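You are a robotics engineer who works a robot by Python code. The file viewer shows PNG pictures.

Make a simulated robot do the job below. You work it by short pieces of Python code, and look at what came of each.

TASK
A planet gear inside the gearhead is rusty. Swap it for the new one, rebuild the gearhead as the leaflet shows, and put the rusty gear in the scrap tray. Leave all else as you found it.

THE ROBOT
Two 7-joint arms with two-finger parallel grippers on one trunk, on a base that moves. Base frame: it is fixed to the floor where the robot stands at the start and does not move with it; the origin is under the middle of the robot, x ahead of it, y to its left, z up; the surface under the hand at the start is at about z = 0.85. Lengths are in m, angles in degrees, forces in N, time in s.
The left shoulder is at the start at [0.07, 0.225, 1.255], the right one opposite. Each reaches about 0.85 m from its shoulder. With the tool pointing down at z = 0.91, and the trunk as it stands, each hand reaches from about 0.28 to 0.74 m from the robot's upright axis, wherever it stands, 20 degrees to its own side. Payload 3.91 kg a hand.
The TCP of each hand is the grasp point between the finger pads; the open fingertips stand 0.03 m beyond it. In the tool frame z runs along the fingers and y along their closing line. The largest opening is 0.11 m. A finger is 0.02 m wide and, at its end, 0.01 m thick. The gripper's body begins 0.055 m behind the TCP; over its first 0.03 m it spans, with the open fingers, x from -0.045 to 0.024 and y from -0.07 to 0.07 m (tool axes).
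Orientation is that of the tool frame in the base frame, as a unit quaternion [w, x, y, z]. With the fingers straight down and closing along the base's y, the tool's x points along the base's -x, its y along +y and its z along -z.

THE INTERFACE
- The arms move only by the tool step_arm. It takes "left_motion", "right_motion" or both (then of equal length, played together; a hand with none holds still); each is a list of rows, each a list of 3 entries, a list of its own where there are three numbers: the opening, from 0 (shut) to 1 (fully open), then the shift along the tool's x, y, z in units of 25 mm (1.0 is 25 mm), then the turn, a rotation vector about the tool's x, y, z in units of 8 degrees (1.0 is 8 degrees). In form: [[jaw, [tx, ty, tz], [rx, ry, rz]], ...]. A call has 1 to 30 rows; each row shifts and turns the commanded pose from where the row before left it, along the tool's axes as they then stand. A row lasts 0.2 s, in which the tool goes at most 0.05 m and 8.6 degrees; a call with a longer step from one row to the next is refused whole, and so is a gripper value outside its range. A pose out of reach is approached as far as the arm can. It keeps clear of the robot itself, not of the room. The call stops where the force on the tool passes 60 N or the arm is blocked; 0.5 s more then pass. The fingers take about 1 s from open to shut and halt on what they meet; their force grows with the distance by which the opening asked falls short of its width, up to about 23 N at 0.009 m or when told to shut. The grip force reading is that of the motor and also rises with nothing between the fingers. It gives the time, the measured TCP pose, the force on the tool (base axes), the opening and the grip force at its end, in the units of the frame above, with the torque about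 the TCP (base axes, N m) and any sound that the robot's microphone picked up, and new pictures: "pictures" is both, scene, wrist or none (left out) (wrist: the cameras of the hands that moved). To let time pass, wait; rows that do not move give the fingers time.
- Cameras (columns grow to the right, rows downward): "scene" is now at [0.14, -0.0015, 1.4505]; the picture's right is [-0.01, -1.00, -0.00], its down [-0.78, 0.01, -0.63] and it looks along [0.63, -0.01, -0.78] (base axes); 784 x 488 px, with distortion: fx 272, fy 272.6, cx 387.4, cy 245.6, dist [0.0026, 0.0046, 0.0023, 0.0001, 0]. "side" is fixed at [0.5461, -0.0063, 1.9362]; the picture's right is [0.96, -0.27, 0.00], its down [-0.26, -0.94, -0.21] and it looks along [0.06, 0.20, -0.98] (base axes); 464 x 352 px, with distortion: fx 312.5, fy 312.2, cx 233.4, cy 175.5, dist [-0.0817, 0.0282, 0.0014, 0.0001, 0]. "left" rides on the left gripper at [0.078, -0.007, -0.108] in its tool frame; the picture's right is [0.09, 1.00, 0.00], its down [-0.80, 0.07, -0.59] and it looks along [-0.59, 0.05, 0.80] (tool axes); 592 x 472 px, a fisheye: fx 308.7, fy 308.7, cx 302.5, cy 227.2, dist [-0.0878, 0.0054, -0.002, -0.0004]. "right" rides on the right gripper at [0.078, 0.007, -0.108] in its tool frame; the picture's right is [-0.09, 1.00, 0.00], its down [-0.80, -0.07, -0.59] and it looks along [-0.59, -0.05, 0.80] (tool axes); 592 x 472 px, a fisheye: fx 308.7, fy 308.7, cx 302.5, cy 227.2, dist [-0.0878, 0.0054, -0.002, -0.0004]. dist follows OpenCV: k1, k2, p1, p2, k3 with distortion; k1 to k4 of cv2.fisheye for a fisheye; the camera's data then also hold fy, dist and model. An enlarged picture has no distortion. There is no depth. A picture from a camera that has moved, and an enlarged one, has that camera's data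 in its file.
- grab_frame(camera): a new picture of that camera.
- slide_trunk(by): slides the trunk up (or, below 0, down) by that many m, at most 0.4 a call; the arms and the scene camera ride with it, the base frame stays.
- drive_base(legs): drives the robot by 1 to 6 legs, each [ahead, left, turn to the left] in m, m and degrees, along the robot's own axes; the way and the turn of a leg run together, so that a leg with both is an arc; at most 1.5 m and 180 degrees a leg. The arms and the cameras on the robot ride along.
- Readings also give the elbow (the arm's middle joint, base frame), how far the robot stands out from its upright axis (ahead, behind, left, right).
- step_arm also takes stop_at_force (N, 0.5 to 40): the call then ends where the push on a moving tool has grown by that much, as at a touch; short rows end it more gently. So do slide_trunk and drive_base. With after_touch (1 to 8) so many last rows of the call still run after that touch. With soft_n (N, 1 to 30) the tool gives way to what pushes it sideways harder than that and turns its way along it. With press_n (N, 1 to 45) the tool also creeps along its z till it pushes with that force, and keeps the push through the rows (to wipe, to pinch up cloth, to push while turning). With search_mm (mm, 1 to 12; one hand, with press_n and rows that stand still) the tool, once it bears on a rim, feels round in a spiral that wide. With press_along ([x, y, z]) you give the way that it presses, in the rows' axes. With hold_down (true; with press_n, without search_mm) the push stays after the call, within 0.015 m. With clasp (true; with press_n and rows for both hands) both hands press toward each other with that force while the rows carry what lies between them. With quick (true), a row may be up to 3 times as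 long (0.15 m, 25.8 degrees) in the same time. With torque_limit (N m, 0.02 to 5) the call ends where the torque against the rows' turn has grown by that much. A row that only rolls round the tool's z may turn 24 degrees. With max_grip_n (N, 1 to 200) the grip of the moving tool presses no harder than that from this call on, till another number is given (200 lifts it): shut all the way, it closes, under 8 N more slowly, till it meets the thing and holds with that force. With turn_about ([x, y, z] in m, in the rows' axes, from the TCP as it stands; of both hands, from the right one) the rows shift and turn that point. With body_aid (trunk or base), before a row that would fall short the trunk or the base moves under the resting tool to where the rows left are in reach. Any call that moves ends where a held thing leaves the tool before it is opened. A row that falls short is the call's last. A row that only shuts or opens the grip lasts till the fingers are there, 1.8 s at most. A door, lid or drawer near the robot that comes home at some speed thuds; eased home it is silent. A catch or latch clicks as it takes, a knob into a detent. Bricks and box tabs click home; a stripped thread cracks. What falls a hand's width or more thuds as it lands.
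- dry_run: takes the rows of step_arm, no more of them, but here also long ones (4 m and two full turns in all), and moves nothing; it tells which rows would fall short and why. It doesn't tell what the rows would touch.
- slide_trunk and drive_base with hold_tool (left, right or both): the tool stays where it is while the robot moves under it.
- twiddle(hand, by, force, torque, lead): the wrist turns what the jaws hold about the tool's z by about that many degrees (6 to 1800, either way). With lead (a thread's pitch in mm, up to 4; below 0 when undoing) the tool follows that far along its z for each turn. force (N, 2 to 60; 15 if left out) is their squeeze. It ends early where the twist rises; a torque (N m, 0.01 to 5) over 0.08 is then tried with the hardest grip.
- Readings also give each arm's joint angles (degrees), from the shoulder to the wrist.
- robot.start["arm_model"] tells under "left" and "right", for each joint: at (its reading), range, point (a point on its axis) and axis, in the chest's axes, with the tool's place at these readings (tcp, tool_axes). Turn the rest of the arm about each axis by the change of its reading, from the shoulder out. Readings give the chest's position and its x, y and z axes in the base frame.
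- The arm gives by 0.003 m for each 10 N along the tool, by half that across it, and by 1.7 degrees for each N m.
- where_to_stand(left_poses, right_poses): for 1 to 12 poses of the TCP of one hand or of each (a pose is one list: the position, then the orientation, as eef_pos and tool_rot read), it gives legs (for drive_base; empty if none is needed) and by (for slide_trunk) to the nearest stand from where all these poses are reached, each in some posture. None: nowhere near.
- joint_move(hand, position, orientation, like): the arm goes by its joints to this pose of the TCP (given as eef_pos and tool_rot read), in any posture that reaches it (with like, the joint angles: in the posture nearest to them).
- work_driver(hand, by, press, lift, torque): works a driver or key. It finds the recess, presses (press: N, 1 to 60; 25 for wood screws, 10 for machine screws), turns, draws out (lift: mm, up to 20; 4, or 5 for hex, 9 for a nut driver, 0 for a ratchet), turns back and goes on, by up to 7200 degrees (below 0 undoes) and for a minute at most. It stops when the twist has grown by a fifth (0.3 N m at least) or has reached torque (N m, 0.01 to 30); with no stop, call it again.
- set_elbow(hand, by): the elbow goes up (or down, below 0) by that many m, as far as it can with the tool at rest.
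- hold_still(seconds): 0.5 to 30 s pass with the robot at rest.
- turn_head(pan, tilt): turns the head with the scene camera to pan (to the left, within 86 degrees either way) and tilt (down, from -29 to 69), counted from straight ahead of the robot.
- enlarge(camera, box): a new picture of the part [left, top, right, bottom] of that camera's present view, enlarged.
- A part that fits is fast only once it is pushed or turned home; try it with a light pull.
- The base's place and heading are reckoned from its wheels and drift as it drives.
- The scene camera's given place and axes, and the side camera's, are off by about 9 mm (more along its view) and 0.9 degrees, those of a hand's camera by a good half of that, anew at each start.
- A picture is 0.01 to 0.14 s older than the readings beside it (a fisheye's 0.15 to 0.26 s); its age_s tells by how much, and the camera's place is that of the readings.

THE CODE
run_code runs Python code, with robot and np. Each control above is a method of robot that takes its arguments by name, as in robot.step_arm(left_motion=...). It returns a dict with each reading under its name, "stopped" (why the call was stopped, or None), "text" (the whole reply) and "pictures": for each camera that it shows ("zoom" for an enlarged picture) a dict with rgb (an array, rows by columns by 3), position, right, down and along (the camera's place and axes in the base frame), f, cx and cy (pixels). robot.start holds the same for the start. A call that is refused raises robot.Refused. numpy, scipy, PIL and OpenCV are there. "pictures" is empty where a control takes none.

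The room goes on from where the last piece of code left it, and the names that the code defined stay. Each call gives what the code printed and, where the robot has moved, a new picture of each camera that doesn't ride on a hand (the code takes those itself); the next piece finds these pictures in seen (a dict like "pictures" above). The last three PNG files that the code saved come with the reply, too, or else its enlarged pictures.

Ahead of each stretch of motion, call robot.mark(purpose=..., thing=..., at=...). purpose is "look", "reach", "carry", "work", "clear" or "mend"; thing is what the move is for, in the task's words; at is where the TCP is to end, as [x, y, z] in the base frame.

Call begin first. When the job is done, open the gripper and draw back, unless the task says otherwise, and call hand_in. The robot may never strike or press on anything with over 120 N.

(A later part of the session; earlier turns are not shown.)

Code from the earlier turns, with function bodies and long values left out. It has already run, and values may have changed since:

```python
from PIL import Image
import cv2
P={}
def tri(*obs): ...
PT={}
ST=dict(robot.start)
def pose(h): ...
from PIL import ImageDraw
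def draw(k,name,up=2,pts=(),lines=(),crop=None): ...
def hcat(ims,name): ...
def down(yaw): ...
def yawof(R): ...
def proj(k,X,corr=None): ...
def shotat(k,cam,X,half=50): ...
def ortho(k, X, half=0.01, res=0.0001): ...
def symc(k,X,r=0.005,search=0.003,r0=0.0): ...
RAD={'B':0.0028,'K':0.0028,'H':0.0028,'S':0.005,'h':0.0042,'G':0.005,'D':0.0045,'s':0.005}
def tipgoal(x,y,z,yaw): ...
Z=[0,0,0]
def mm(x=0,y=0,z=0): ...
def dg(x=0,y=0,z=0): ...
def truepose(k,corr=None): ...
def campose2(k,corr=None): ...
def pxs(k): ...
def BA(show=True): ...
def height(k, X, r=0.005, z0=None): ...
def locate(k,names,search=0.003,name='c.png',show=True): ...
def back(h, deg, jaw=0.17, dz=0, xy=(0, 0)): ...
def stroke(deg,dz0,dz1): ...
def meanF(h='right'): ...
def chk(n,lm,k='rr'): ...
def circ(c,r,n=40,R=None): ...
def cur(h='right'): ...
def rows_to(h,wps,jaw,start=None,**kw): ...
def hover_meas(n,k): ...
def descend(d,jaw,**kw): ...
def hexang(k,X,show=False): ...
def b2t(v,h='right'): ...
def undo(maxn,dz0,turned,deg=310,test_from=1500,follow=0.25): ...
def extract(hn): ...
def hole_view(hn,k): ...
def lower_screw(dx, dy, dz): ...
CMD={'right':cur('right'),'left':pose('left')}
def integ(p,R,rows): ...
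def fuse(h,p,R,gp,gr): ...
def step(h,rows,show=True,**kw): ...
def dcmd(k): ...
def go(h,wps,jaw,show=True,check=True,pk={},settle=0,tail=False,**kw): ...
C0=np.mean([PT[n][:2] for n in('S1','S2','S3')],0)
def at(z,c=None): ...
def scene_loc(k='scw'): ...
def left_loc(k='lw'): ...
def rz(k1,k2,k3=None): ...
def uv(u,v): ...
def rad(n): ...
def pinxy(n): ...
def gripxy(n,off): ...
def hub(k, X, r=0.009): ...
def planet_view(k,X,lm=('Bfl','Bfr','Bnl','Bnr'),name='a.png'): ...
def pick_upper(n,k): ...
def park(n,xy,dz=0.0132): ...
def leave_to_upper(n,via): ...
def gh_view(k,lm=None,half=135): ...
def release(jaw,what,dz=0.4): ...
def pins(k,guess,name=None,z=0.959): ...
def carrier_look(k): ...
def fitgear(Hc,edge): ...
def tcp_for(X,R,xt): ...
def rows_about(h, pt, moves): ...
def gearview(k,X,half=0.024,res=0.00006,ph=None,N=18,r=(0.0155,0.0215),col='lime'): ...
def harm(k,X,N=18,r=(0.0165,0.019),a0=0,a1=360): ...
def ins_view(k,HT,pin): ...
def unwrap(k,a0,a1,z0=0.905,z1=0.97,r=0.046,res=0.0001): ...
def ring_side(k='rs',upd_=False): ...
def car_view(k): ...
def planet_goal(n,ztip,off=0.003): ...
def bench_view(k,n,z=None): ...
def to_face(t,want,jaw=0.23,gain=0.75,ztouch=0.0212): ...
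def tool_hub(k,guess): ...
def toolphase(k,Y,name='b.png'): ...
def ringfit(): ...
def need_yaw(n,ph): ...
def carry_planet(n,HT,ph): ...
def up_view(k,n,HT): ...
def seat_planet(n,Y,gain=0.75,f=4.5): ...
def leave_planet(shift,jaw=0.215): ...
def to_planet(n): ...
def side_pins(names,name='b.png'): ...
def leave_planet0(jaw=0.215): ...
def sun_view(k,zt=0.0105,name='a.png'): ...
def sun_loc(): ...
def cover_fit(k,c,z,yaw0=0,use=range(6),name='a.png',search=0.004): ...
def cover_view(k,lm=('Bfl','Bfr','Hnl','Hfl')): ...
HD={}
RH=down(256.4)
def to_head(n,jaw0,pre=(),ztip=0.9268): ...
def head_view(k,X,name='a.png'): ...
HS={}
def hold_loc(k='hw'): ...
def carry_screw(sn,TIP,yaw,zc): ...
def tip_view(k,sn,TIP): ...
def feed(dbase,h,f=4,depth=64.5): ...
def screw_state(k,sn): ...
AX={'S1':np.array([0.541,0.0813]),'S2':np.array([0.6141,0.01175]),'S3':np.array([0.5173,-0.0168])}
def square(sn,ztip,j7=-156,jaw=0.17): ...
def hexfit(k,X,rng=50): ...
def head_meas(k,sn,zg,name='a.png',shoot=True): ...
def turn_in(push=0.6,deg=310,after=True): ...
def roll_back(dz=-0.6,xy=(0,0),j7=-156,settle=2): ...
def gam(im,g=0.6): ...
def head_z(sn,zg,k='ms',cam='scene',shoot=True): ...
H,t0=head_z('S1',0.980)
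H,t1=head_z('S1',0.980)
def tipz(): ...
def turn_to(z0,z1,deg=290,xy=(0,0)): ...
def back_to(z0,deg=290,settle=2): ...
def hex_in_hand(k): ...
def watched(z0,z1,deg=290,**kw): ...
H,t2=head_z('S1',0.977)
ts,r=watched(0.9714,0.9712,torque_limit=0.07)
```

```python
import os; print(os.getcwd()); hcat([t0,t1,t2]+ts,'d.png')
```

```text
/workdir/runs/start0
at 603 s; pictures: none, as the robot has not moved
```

View /workdir/runs/start0/d.png

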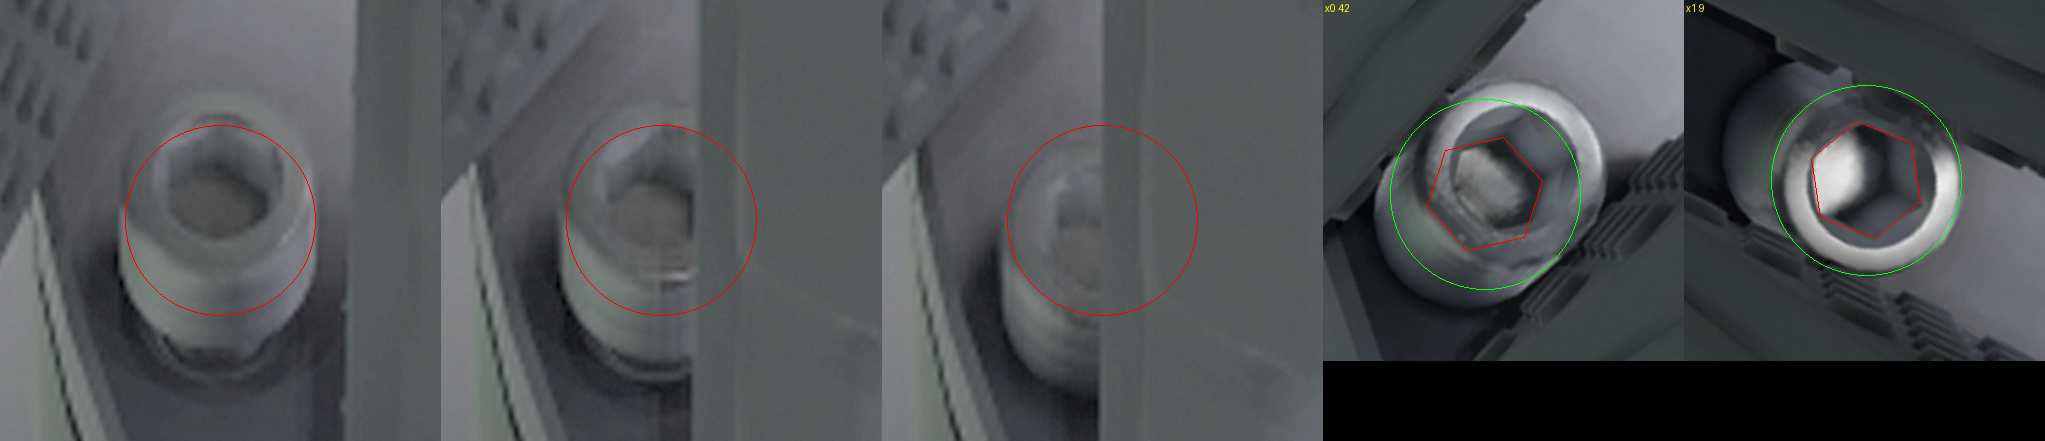

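```python
r=step('right',[[0,Z,dg(z=a)] for a in (3,5,6,6,6,6,6)]+[[0,Z,dg(z=2)]]); print(ST['right_wrist_torque'])
a1,w1,t1_=hex_in_hand('x1'); print(a1,w1); t1_.resize((720,720)).save('a.png')
```

```text
t=604.5 right tip [0.5418 0.0817 0.9719] yaw -154.3 z [-0.003  -0.0048 -1.    ] gap 0.0087 gf 23.1 F [-0.4, 0.7, -0.1] T [0.04, 0.05, 0.09] q [ 115    9 -116  101  -64   20  -25]
   cmd tip [0.5411 0.0823 0.9715] z [ 0.0004 -0.0018 -1.    ] yaw -154.7
[0.04, 0.05, 0.09]
13.34616637507051 39.0
at 604 s; pictures: scene, side, a.png
```

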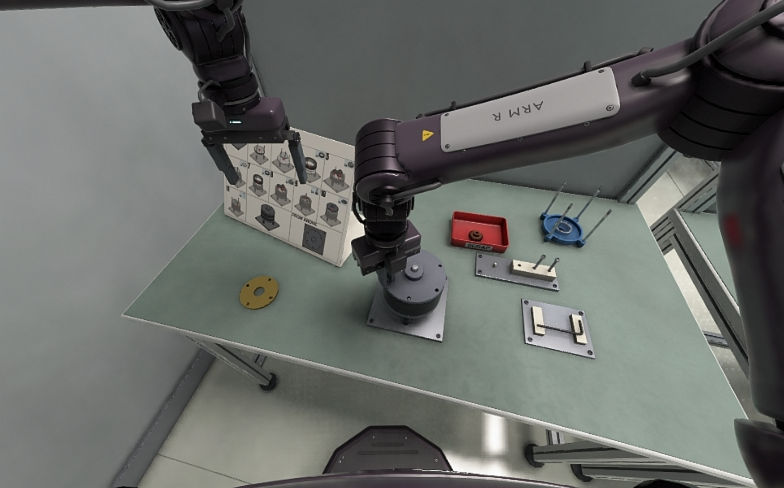

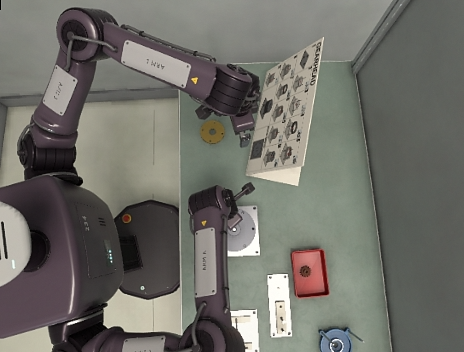

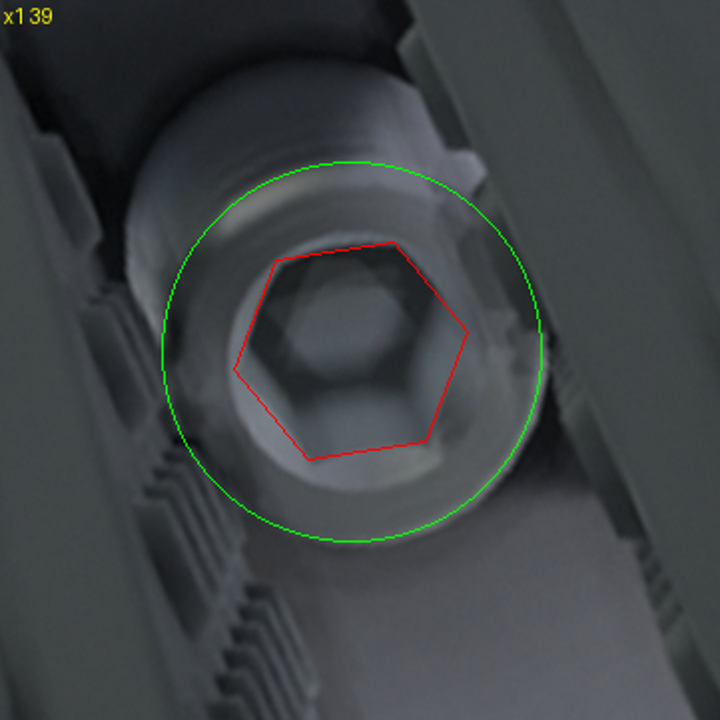

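```python
r=step('right',[[0,Z,dg(z=a)] for a in (3,6,7,7,7,6,4)]); print(ST['right_wrist_torque'])
a1,w1,t1_=hex_in_hand('x1'); print(a1,w1); t1_.resize((720,720)).save('a.png')
```

```text
t=606.4 right tip [0.5415 0.0818 0.9724] yaw 165.5 z [ 0.0017 -0.0022 -1.    ] gap 0.0087 gf 23.0 F [-0.8, -1.8, 0.0] T [0.0, -0.01, -0.03] q [ 111   11 -111  100  -70   17   13]
   cmd tip [0.5411 0.0822 0.9716] z [ 0.0005 -0.0018 -1.    ] yaw 165.4
[0.0, -0.01, -0.03]
44.47734204801793 30.0
at 606 s; pictures: scene, side, a.png
```

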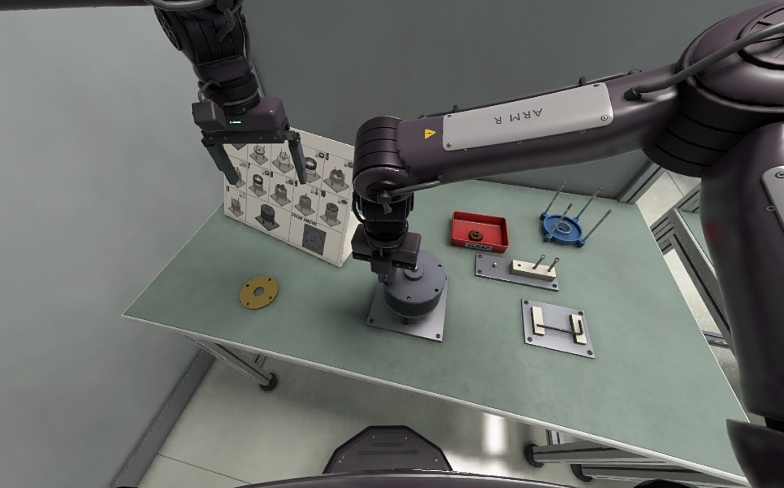

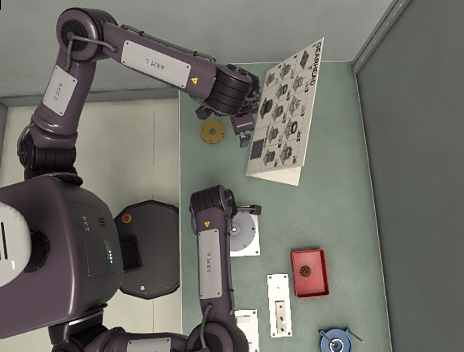

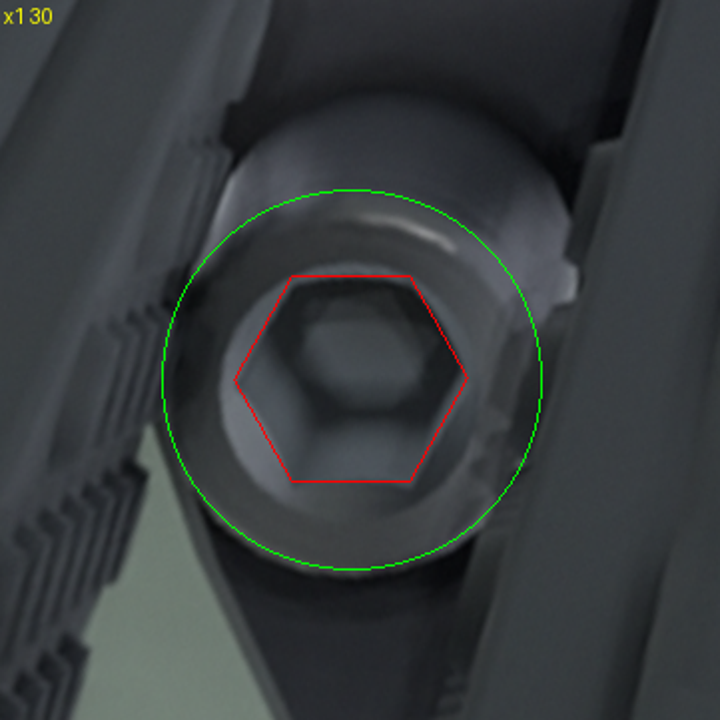

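```python
r=step('right',[[0,Z,dg(z=a)] for a in (6,14,18,14,6)]); print(ST['right_wrist_torque'])
a1,w1,t1_=hex_in_hand('x1'); print(a1,w1); t1_.resize((720,720)).save('a.png')
```

```text
t=607.7 right tip [0.5404 0.0817 0.9722] yaw 107.4 z [ 0.0053 -0.0063 -1.    ] gap 0.009 gf 23.0 F [-0.3, -1.2, -0.4] T [-0.04, -0.01, 0.0] q [ 109   11 -110  100  -72   15   70]
   cmd tip [0.5411 0.0822 0.9716] z [ 0.0011 -0.0024 -1.    ] yaw 107.4
[-0.04, -0.01, 0.0]
32.09460080154135 19.5
at 608 s; pictures: scene, side, a.png
```

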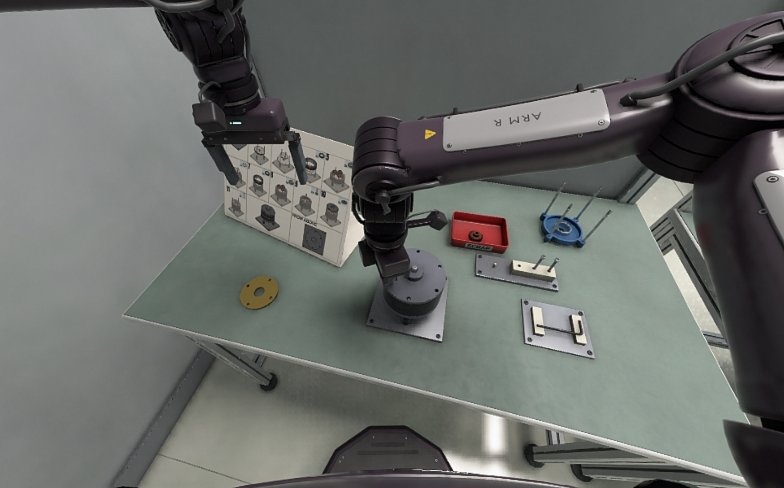

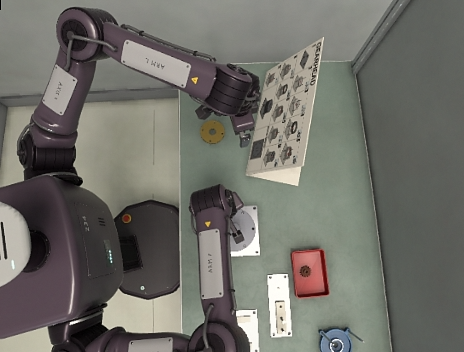

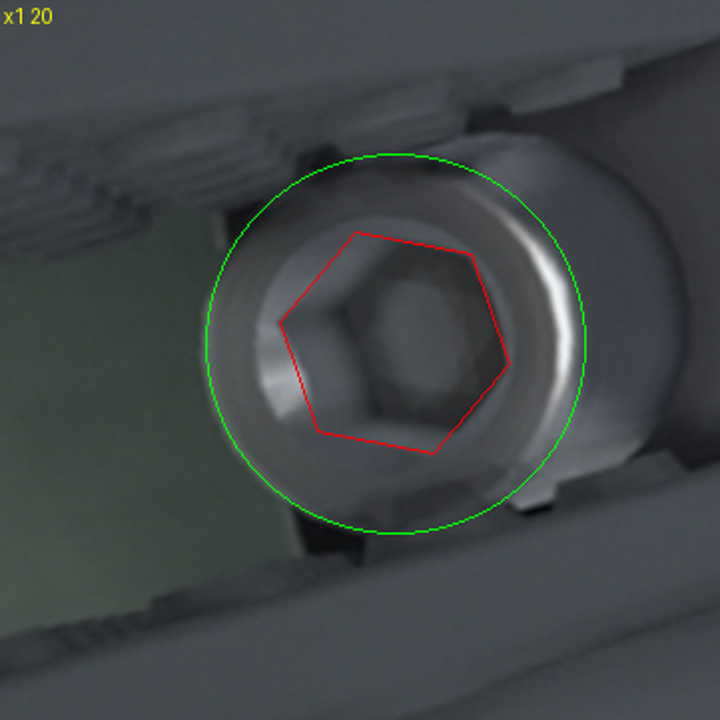

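```python
def leave_screw():
    p,R=CMD['right']; robot.mark(purpose='clear',thing='cover screw',at=[p[0],p[1],1.045])
    step('right',[[0.17,Z,Z],[0.17,mm(z=-3),Z]],show=False)
def to_head2(n,ztip=0.928):
    p,R=CMD['right']; H=HD[n]; robot.mark(purpose='reach',thing='cover screw',at=[H[0],H[1],ztip+0.03])
    y0=yawof(R); j7=ST['right_joint angles'][6]; y0+=360*round((172-j7-y0)/360)
    yy=lambda s:down(y0+(256.4-y0)*s); a=p[:2]; b=H[:2]
    return go('right',[(np.r_[a,1.05],yy(0.08)),(np.r_[a+(b-a)*0.45,1.06],yy(0.5)),(np.r_[a+(b-a)*0.96,1.02],yy(0.97)),(np.r_[b,0.985],RH),tipgoal(*b,ztip,256.4)],([0,0.3,0.7,1],[0.17,0.17,0.24,0.24]),tail=True,settle=2)
leave_screw(); r=to_head2('h2')
hold_loc(); t=head_view('hz',HD['h2'])
def seated(sn):
    X=np.r_[AX[sn],0.9755]; obs=[]; tl=[]
    for k,cam,h in(('e_sd','side',10),('e_sc','scene',12),('e_l','left',25)):
        shotat(k,cam,X,h)
        if cam=='scene': shotat('scw','scene',[0.54,-0.08,0.87],130); locate('scw',['Bnl','Bnr','Hnl','Kfl'],name=None,show=False)
        if cam=='left': shotat('lw','left',[0.56,0.026,0.93],60); locate('lw',['Bnl','Bnr','Bfl'],name=None,show=False)
        Y=symc(k,X,0.005,0.002,r0=0.0024); obs.append((k,*proj(k,Y),1)); t=gam(Image.fromarray(ortho(k,X,0.011,0.00005))); dd=ImageDraw.Draw(t); n=t.width//2
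        dd.ellipse([n-95,n-95,n+95,n+95],outline='red'); tl.append(t)
    H=tri(*obs); print(sn,'head top',H,'hex',hexfit('e_sd',np.r_[H[:2],0.9755],20)[1]); return tl
hcat(seated('S1'),'b.png'); gam(draw('e_l',None,1.6)).save('c.png')
```

```text
t=615.4 right tip [ 0.6274 -0.2846  0.9284] yaw -103.4 z [-0.0069  0.0022 -1.    ] gap 0.0269 gf 0.0 F [0.9, 0.0, 0.1] T [-0.01, -0.01, -0.02] q [ 112   52 -130   86  -69   15 -134]
  > left_mean force: [0.1, -0.16, 0.07]
  > right_mean force: [-0.16, -0.18, -0.02]
   cmd tip [ 0.6256 -0.2846  0.928 ] z [-0.0008  0.0003 -1.    ] yaw -103.6
locate hw corr [ 0.  0. -0.] [0. 0. 0.] Hnr:8.4 Hfr:12.8 tip [ 0.6274 -0.2846  0.9284] z [-0.0069  0.0022 -1.    ]
true-cmd (tip) mm [ 1.8 -0.1  0.4] rot [0.11 0.35 0.18]
head in tool [-0.7801 -2.3536 25.0326] reading error [0.45 0.3  0.  ]
S1 head top [0.541  0.0813 0.9741] hex 22.5
at 615 s; pictures: scene, side, a.png, b.png, c.png
```

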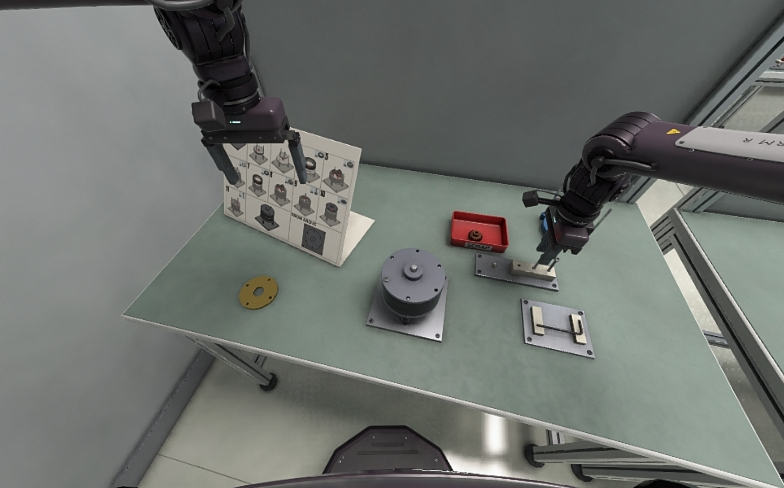

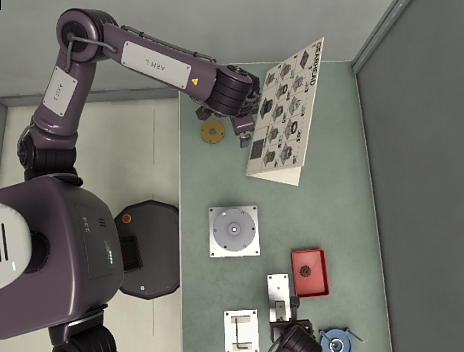

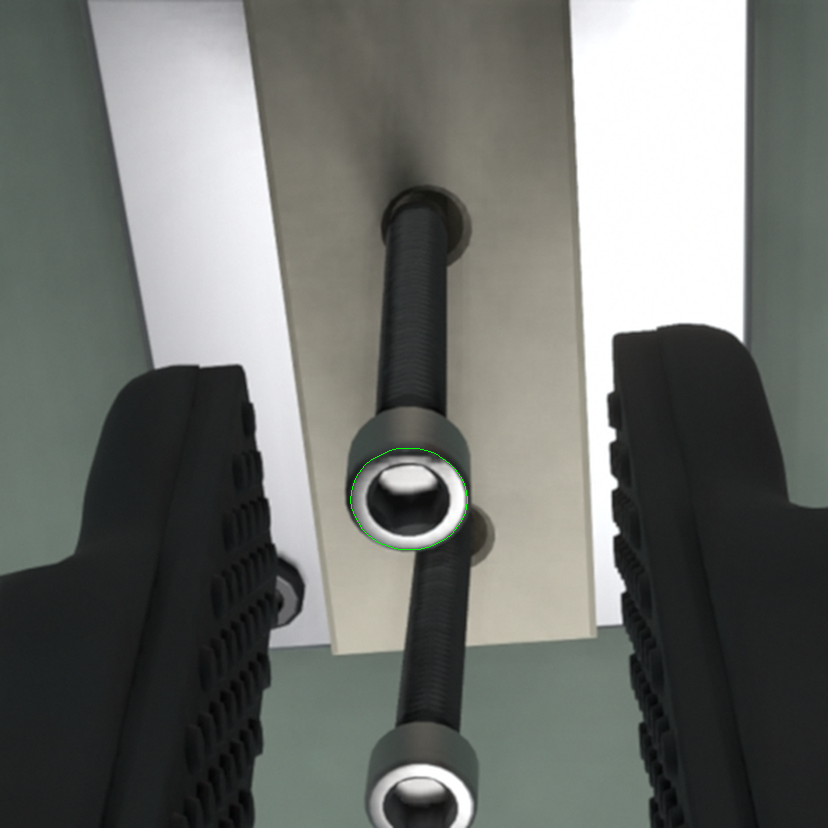

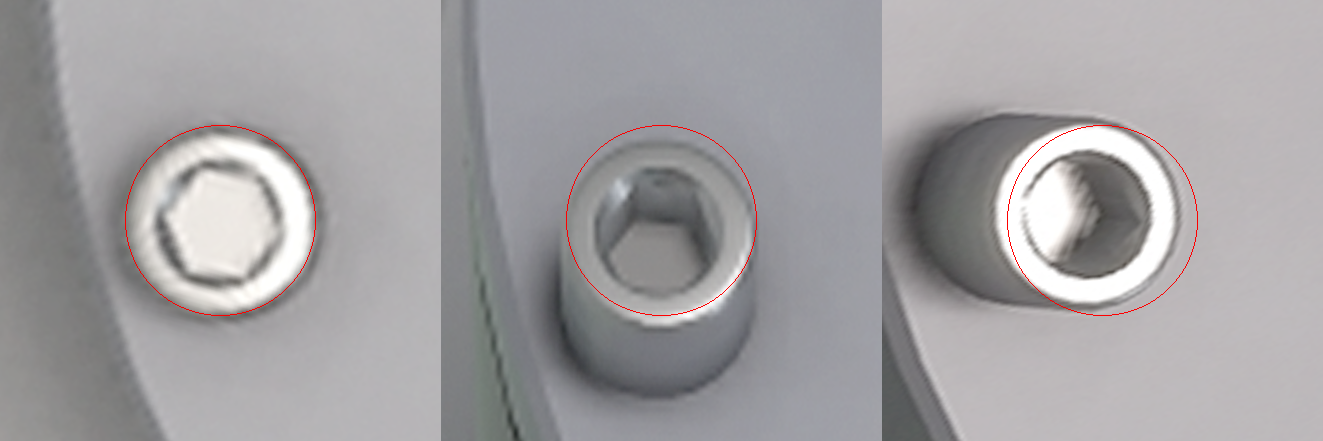

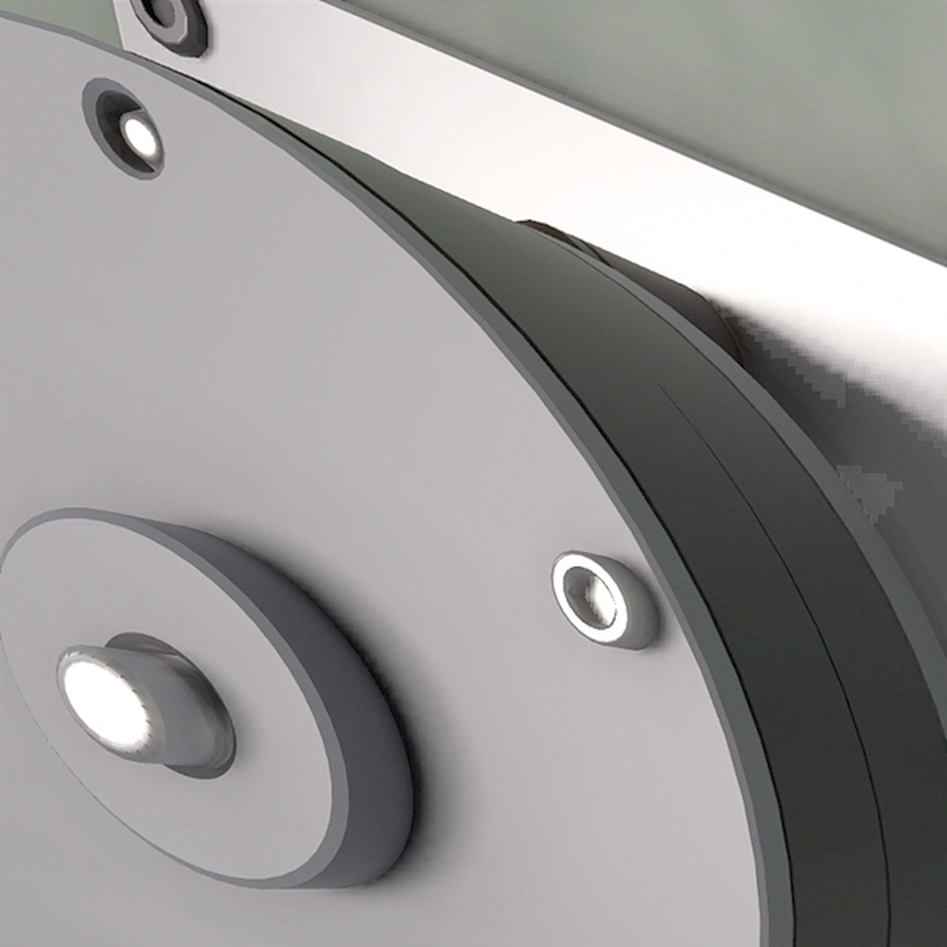

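```python
r=step('right',[[0.21,mm(-0.4,-1.1,0.9),Z],[0.17,mm(-0.2,-0.6,0.6),Z],[0.15,Z,Z],[0,Z,Z],[0,Z,Z]])
t=head_view('hz',HD['h2'])
print([k for k in P][:120])
```

```text
t=617.2 right tip [ 0.6263 -0.2848  0.925 ] yaw -103.4 z [ 0.0016  0.0012 -1.    ] gap 0.0093 gf 23.2 F [0.8, 0.9, -0.7] T [0.01, -0.02, -0.01] q [ 112   52 -130   87  -68   14 -134]
  > left_mean force: [-0.08, -0.17, 0.0]
  > right_mean force: [0.08, 0.17, -0.16]
   cmd tip [ 0.624  -0.2847  0.9264] z [-0.0005  0.0004 -1.    ] yaw -103.6
head in tool [-1.1422 -0.1142 21.6136] reading error [-0.55  1.3   0.  ]
['side_gh', 'side_key', 'side_hold', 'l_gh', 'l_hold', 'r0', 'sc_gh', 'sc_key', 'r_key', 'r_gh', 'sc_key2', 'r_f1', 'r_f2', 'l_f1', 'l_f2', 'side_tray', 'side_blue', 'l_blue', 'sc1', 'sc1b', 'l1', 'r1', 'r1b', 'r2', 'r3', 'r3t', 'r4', 'l2', 'r4w', 'r5', 'r6', 'r7', 'l3', 'r7w', 'r8', 'r9', 'r10', 'r10w', 'r11', 'r11w', 'r12', 'r12w', 'rr', 'rrw', 's1r', 's1l', 's1s', 's1w', 's1sw', 's1lw', 's2r', 's2w', 's2s', 's3r', 's3s', 'h2', 'h2w', 'g2', 'g2b', 'g2c', 'g2d', 'g2e', 's4r', 's4w', 's4s', 's5r', 's5w', 's5s', 'h1', 'h1w', 'g1', 'g1b', 's6r', 's6w', 's6s', 'cv_s', 'cv_l', 'cv_t', 's6l', 'c1w', 'c2w', 'c3w', 'c3l', 'c3s', 'o_t', 'o_s', 'o_l', 'scw', 'lw', 'fg', 'fgl', 'u1', 'u1z', 'u2', 'u2z', 'u3z', 'u3l', 'u3s', 'o_t2', 'o_s2', 'sn1', 'pBw', 'pB', 'gBw', 'gB', 'hB', 'hBs', 'pAw', 'pA', 'gAw', 'gA', 'pCw', 'pC', 'gCw', 'gC', 'k_t', 'k_s', 'k_l', 'k1w', 'k2w']
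at 617 s; pictures: scene, side, a.png
```

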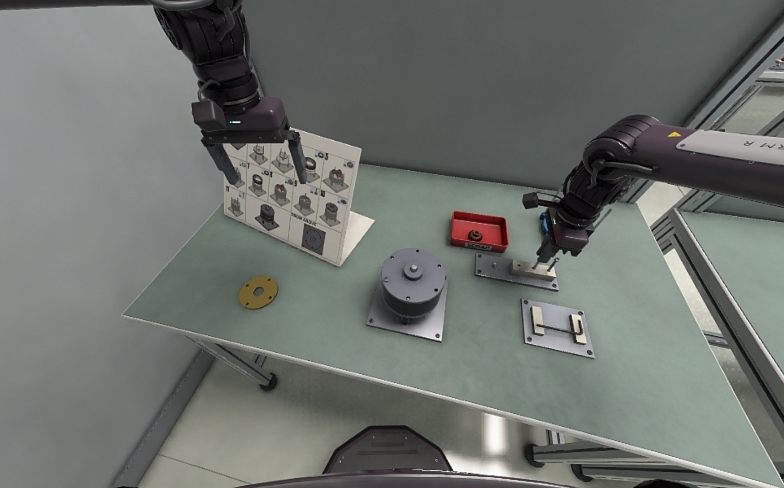

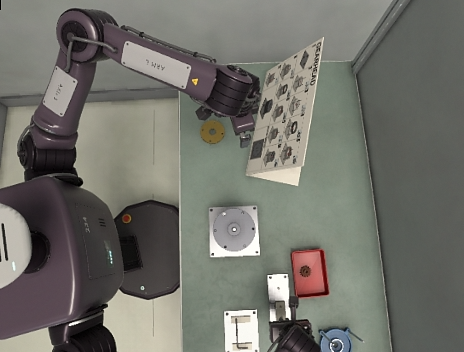

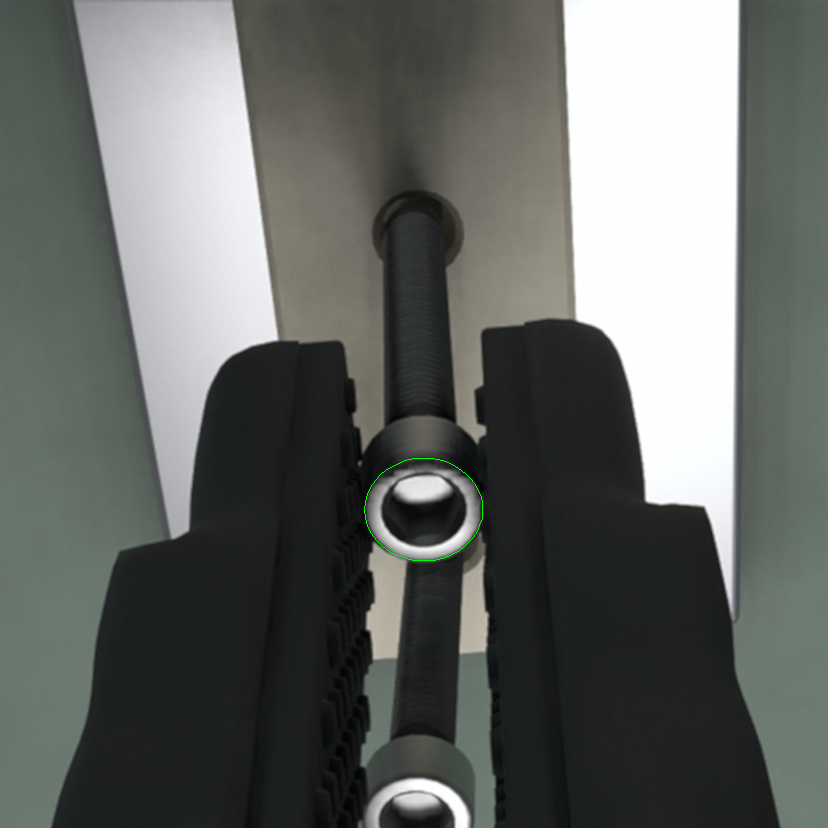

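```python
def vplane(k,c,z0=0.964,z1=1.02,half=0.009,res=0.00007):
    o,_=campose2(k); d=c[:2]-o[:2]; d/=np.linalg.norm(d); u=np.array([d[1],-d[0]])  # u = picture right
    s=np.arange(-half,half,res); zs=np.arange(z1,z0,-res); S,ZZ=np.meshgrid(s,zs)
    uv=proj(k,np.stack([c[0]+S*u[0],c[1]+S*u[1],ZZ],-1)).astype('float32'); im=cv2.remap(P[k]['rgb'],uv[...,0],uv[...,1],cv2.INTER_CUBIC)
    g=cv2.GaussianBlur(np.log(im.astype(float).mean(2)+15),(0,0),1.5); gx=np.abs(cv2.Sobel(g,cv2.CV_64F,1,0)); out=[]
    t=gam(Image.fromarray(im)); dr=ImageDraw.Draw(t); w=int(round(0.003/res))
    for za,zb in((0.979,0.987),(0.996,1.004)):
        pr=np.sqrt(gx[(zs>za)&(zs<zb)].mean(0)); sc=pr[:-2*w]+pr[2*w:]; sc[np.abs(s[w:-w])>0.0045]=0; i=sc.argmax()+w; out.append(s[i]*1000)
        for j in(i-w,i+w): dr.line([j,(z1-za)/res,j,(z1-zb)/res],fill='lime')
    n=len(s)//2; dr.line([n,0,n,t.height],fill='red'); v=(z1-0.970)/res; dr.line([n-61,v,n+61,v],fill='red'); dr.text((2,2),k,fill='yellow')
    return u,out,t
def shank(sn,TIP,lm):
    shotat('tw','right',np.r_[0.5*(HS[sn][:2]+C0),0.92],140); locate('tw',lm,name=None); dcmd('tw')
    p,R=truepose('tw'); X=p+R@TIP; print('model tip - hole',(X-HS[sn])*1000)
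    shotat('tr','right',X+[0,0,0.015],45); shotat('ts','scene',X+[0,0,0.014],24); shotat('tl','left',X+[0,0,0.014],30)
    shotat('scw','scene',[0.54,-0.08,0.87],130); locate('scw',['Bnl','Bnr','Hnl','Kfl'],name=None,show=False)
    shotat('lw','left',[0.56,0.026,0.93],60); locate('lw',['Bnl','Bnr','Bfl'],name=None,show=False)
    U=[];O=[];T=[]
    for k in('tr','ts','tl'):
        u,o,t=vplane(k,HS[sn]); print(k,u,o); U.append(u);O.append(o);T.append(t)
    hcat(T,'a.png'); s=np.linalg.lstsq(np.array(U),np.array(O),rcond=None); print('shank offset at 0.983',s[0][:,0],'at 1.000',s[0][:,1],s[1])
    return s[0]
TIP=np.array([-0.001,-0.0003,0.0975]); HEAD=np.array([-0.0015,-0.0001,0.0222])
r=carry_screw('S2',TIP,305,1.058)
PT['E1']=np.array([0.541,0.0813,0.9745]); RAD['E']=0.005
sk=shank('S2',TIP,['Bnl','Bfl','Bfr','Bnr','E1'])
```

```text
None [0.6, 0.9, 0.0]
t=622.9 right tip [0.6152 0.0126 1.042 ] yaw -54.8 z [-0.0009 -0.0018 -1.    ] gap 0.0093 gf 23.0 F [0.6, 0.3, -0.9] T [0.01, -0.03, -0.02] q [ 122   16 -119   92  -70   30 -142]
  > left_mean force: [-0.04, 0.16, 0.02]
  > right_mean force: [-0.07, -0.14, -0.09]
   cmd tip [0.6143 0.0127 1.0429] z [-0.0001 -0.0002 -1.    ] yaw -55.0
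locate tw corr [-1.1  1.2  0.4] [ 0.1   0.1  -0.06] Bnl:0.7 Bfl:0.4 Bfr:4.4 Bnr:3.2 E1:0.1 tip [0.6141 0.0139 1.0424] z [-0.0026 -0.0001 -1.    ]
true-cmd (tip) mm [-0.2  1.2 -0.5] rot [0.01 0.14 0.14]
model tip - hole [-0.2928  1.1444  4.937 ]
tr [-0.8691 -0.4947] [np.float64(-0.3199999999999228), np.float64(-0.3899999999999234)]
ts [-0.1919 -0.9814] [np.float64(-0.3899999999999234), np.float64(-0.459999999999924)]
tl [-0.9771 -0.2126] [np.float64(-0.03999999999992031), np.float64(-0.17999999999992156)]
shank offset at 0.983 [0.0248 0.4222] at 1.000 [0.1274 0.4608] [0.0143 0.0047]
at 623 s; pictures: scene, side, a.png
```

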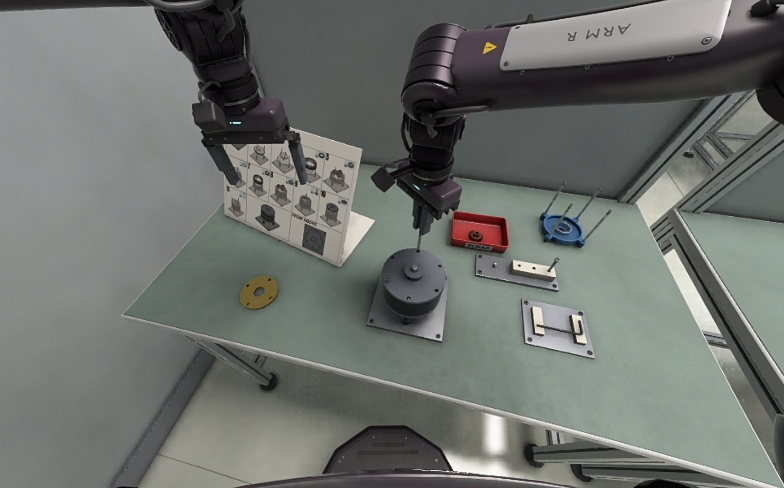

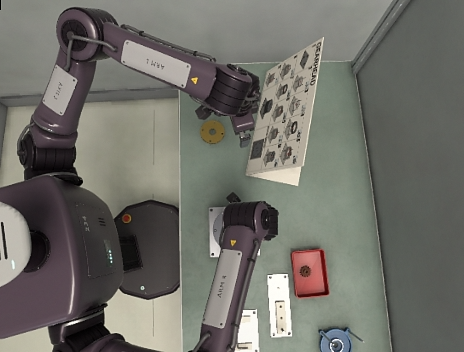

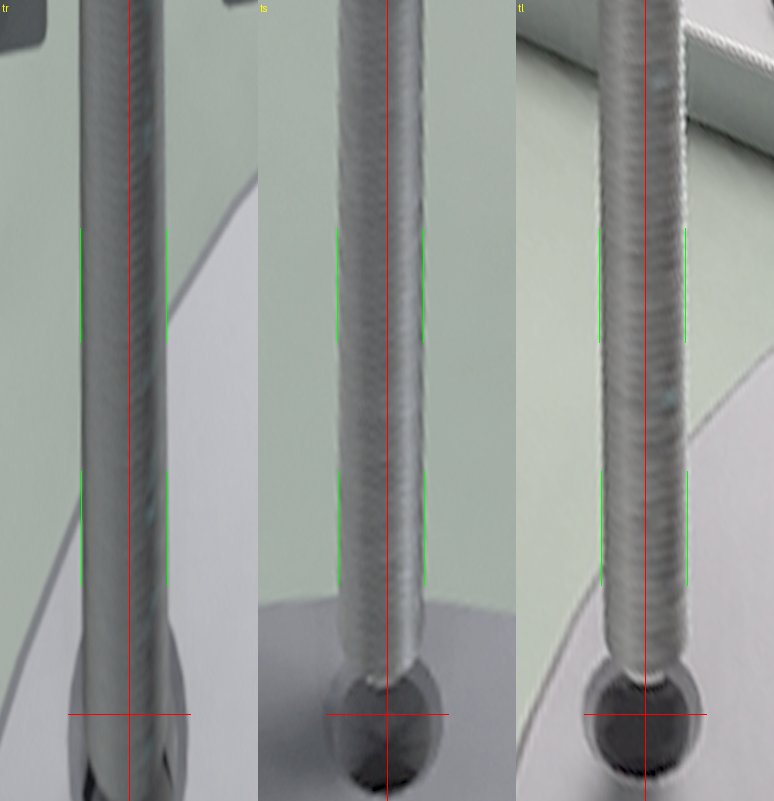

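```python
r=feed([0,0.1],5.0,f=4.5,depth=65)
screw_state('t','S2')
```

```text
t=628.4 right tip [0.6144 0.0121 0.9721] yaw -54.8 z [-0.0027 -0.0009 -1.    ] gap 0.0093 gf 23.6 F [-0.8, 0.8, -1.3] T [-0.01, 0.06, 0.0] q [ 114   16 -122   92  -65   23 -141]
  > stopped in row 25 (right hand): the force on the tool changed by as much as was asked; the commanded pose now lies on the row's line, as far along as the tool got
   cmd tip [0.6142 0.0128 0.9721] z [-0.0001 -0.0002 -1.    ] yaw -55.0
locate tw corr [-0.4  0.1 -0.6] [-0.01  0.03  0.02] Bnr:6.7 Bfl:2.0 Bfr:7.2 Q1:9.1 Q3:1.6 tip [0.614  0.0122 0.9715] z [-0.0033 -0.001  -1.    ]
true-cmd (tip) mm [-0.2 -0.6 -0.6] rot [-0.05  0.18  0.22]
axis at tip - hole [-0.4619  0.4197]
at 628 s; pictures: scene, side, a.png
```

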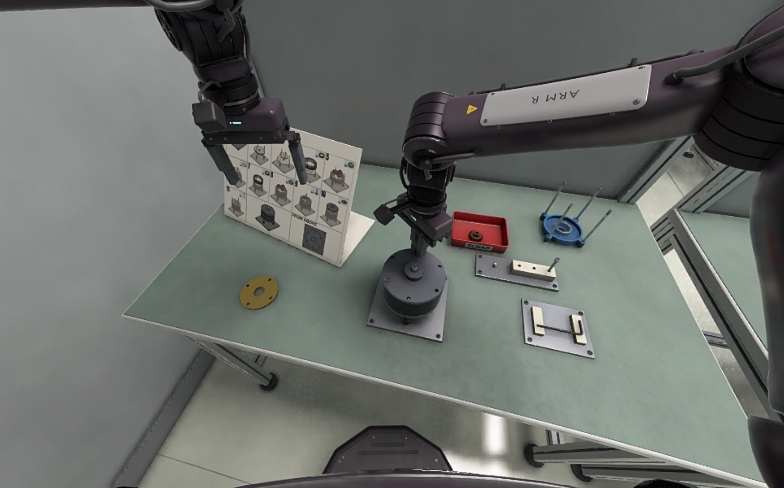

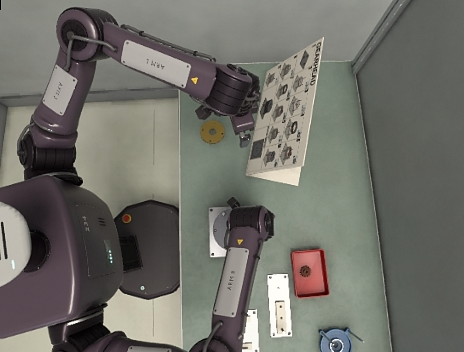

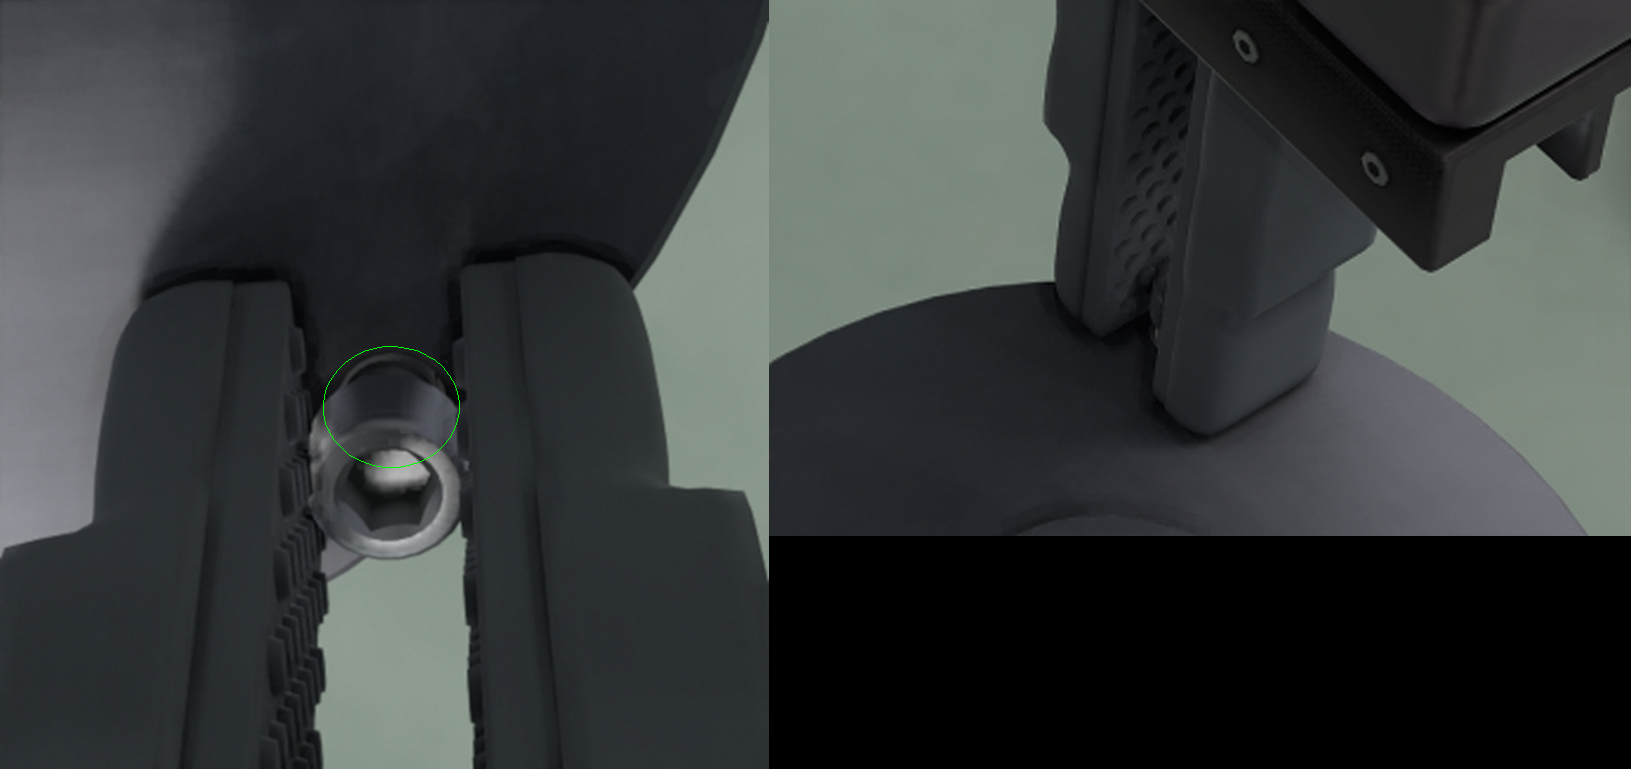

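```python
p,R=truepose('tw'); fuse('right',p,R,0.5,0.5)
r=square('S2',0.9742,j7=ST['right_joint angles'][6])
shotat('m0','right',np.r_[AX['S2'],0.976],30); H,t0=head_z('S2',0.979)
turn_to(0.9742,0.9724); back_to(0.9734,settle=0)
turn_to(0.9734,0.9718); back_to(0.9724,settle=1)
shotat('m1','right',np.r_[AX['S2'],0.976],30); H,t1=head_z('S2',0.978)
hcat([gam(draw('m0',None,1)),gam(draw('m1',None,1))],'a.png'); hcat([t0,t1],'b.png'); print(ST['right_joint angles'])
```

```text
t=629.8 right tip [0.6143 0.0105 0.9741] yaw -54.8 z [-0.0027 -0.0009 -1.    ] gap 0.0189 gf 0.1 F [0.3, 0.1, -0.5] T [-0.04, 0.0, 0.01] q [ 115   16 -122   92  -65   23 -141]
  > left_mean force: [-0.01, 0.0, -0.4]
  > right_mean force: [-0.02, -0.05, 0.1]
   cmd tip [0.6141 0.0116 0.9742] z [-0.0003 -0.0001 -1.    ] yaw -54.9
locate scw corr [-0.1 -0.  -0.1] [-0.01  0.04  0.04] Bnl:0.3 Bnr:0.1 Hnl:0.2 Hfl:0.1 Hnr:0.1 Kfl:0.1
scene head [0.6142 0.0121 0.9801]
stroke: tip [0.615  0.0132 0.9733] F [-1.03  0.77  3.07] T [0.06, 0.07, 0.01] gap 0.0089 j7 145.6 None
stroke: tip [0.6147 0.0109 0.9714] F [-0.62  0.41  0.92] T [0.01, 0.02, 0.02] gap 0.0085 j7 145.4 None
locate scw corr [-0.2  0.  -0. ] [-0.01  0.03  0.03] Bnl:0.2 Bnr:0.3 Hnl:0.2 Hfl:0.3 Hnr:0.1 Kfl:0.1
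scene head [0.6142 0.0122 0.9786]
[120.1, 12.4, -130.1, 93.4, -55.6, 27.3, -136.3]
at 647 s; pictures: scene, side, a.png, b.png
```

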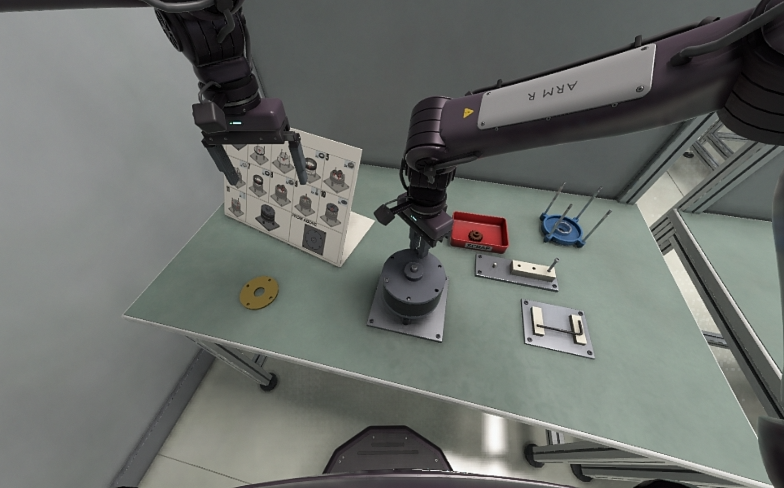

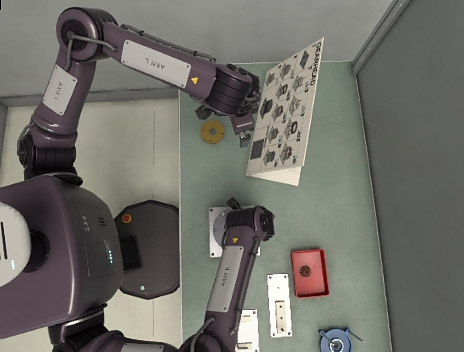

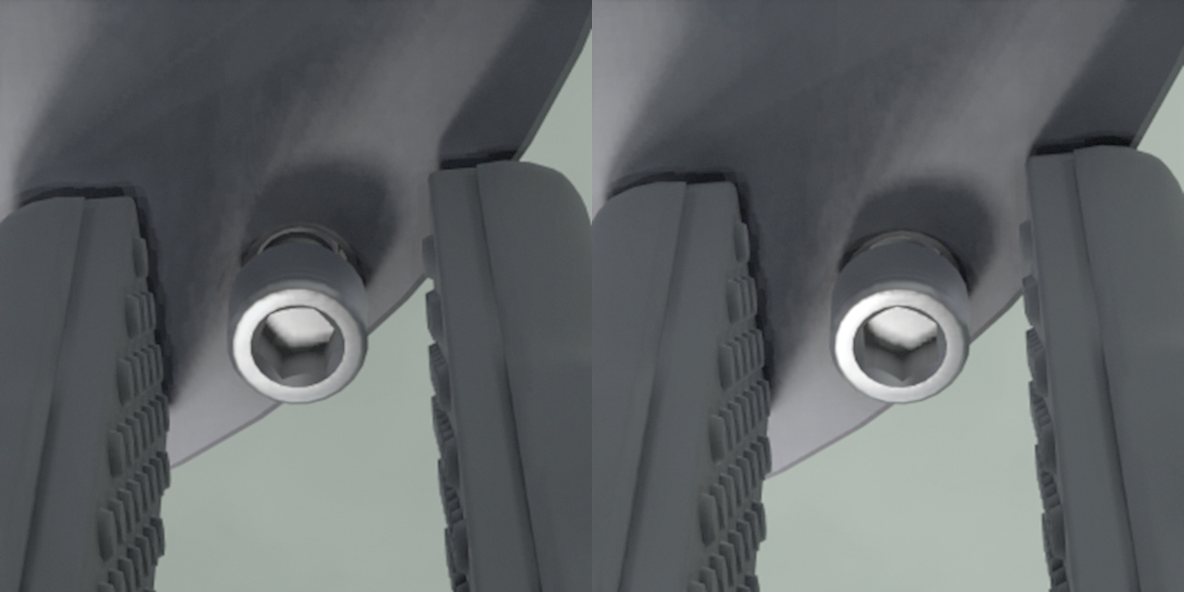

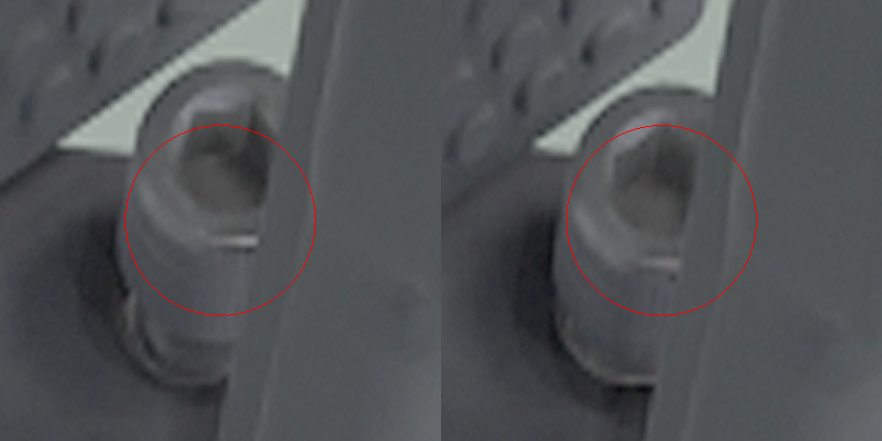

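```python
turn_to(0.9724,0.9715); back_to(0.9719,settle=0)
turn_to(0.9719,0.9712); back_to(0.9715,settle=0)
turn_to(0.9715,0.9711); back_to(0.9713,settle=0)
ts,r=watched(0.9713,0.9711,torque_limit=0.07); hcat(ts,'a.png')
```

```text
stroke: tip [0.6149 0.0127 0.9712] F [2.27 0.74 1.49] T [0.01, -0.03, -0.03] gap 0.0085 j7 145.8 None
stroke: tip [0.6169 0.0131 0.9713] F [3.67 2.12 0.77] T [0.05, -0.07, 0.0] gap 0.0088 j7 145.7 None
stroke: tip [0.6152 0.0123 0.971 ] F [-1.27  1.84  0.08] T [0.07, 0.04, -0.01] gap 0.0087 j7 145.3 None
stroke: tip [0.616  0.0129 0.9706] F [1.56 2.16 1.2 ] T [0.07, -0.04, 0.03] gap 0.009 j7 145.6 None | hex in hand 24.76987506844374 25.79522674285181 world 30.0 40.5
at 677 s; pictures: scene, side, a.png
```

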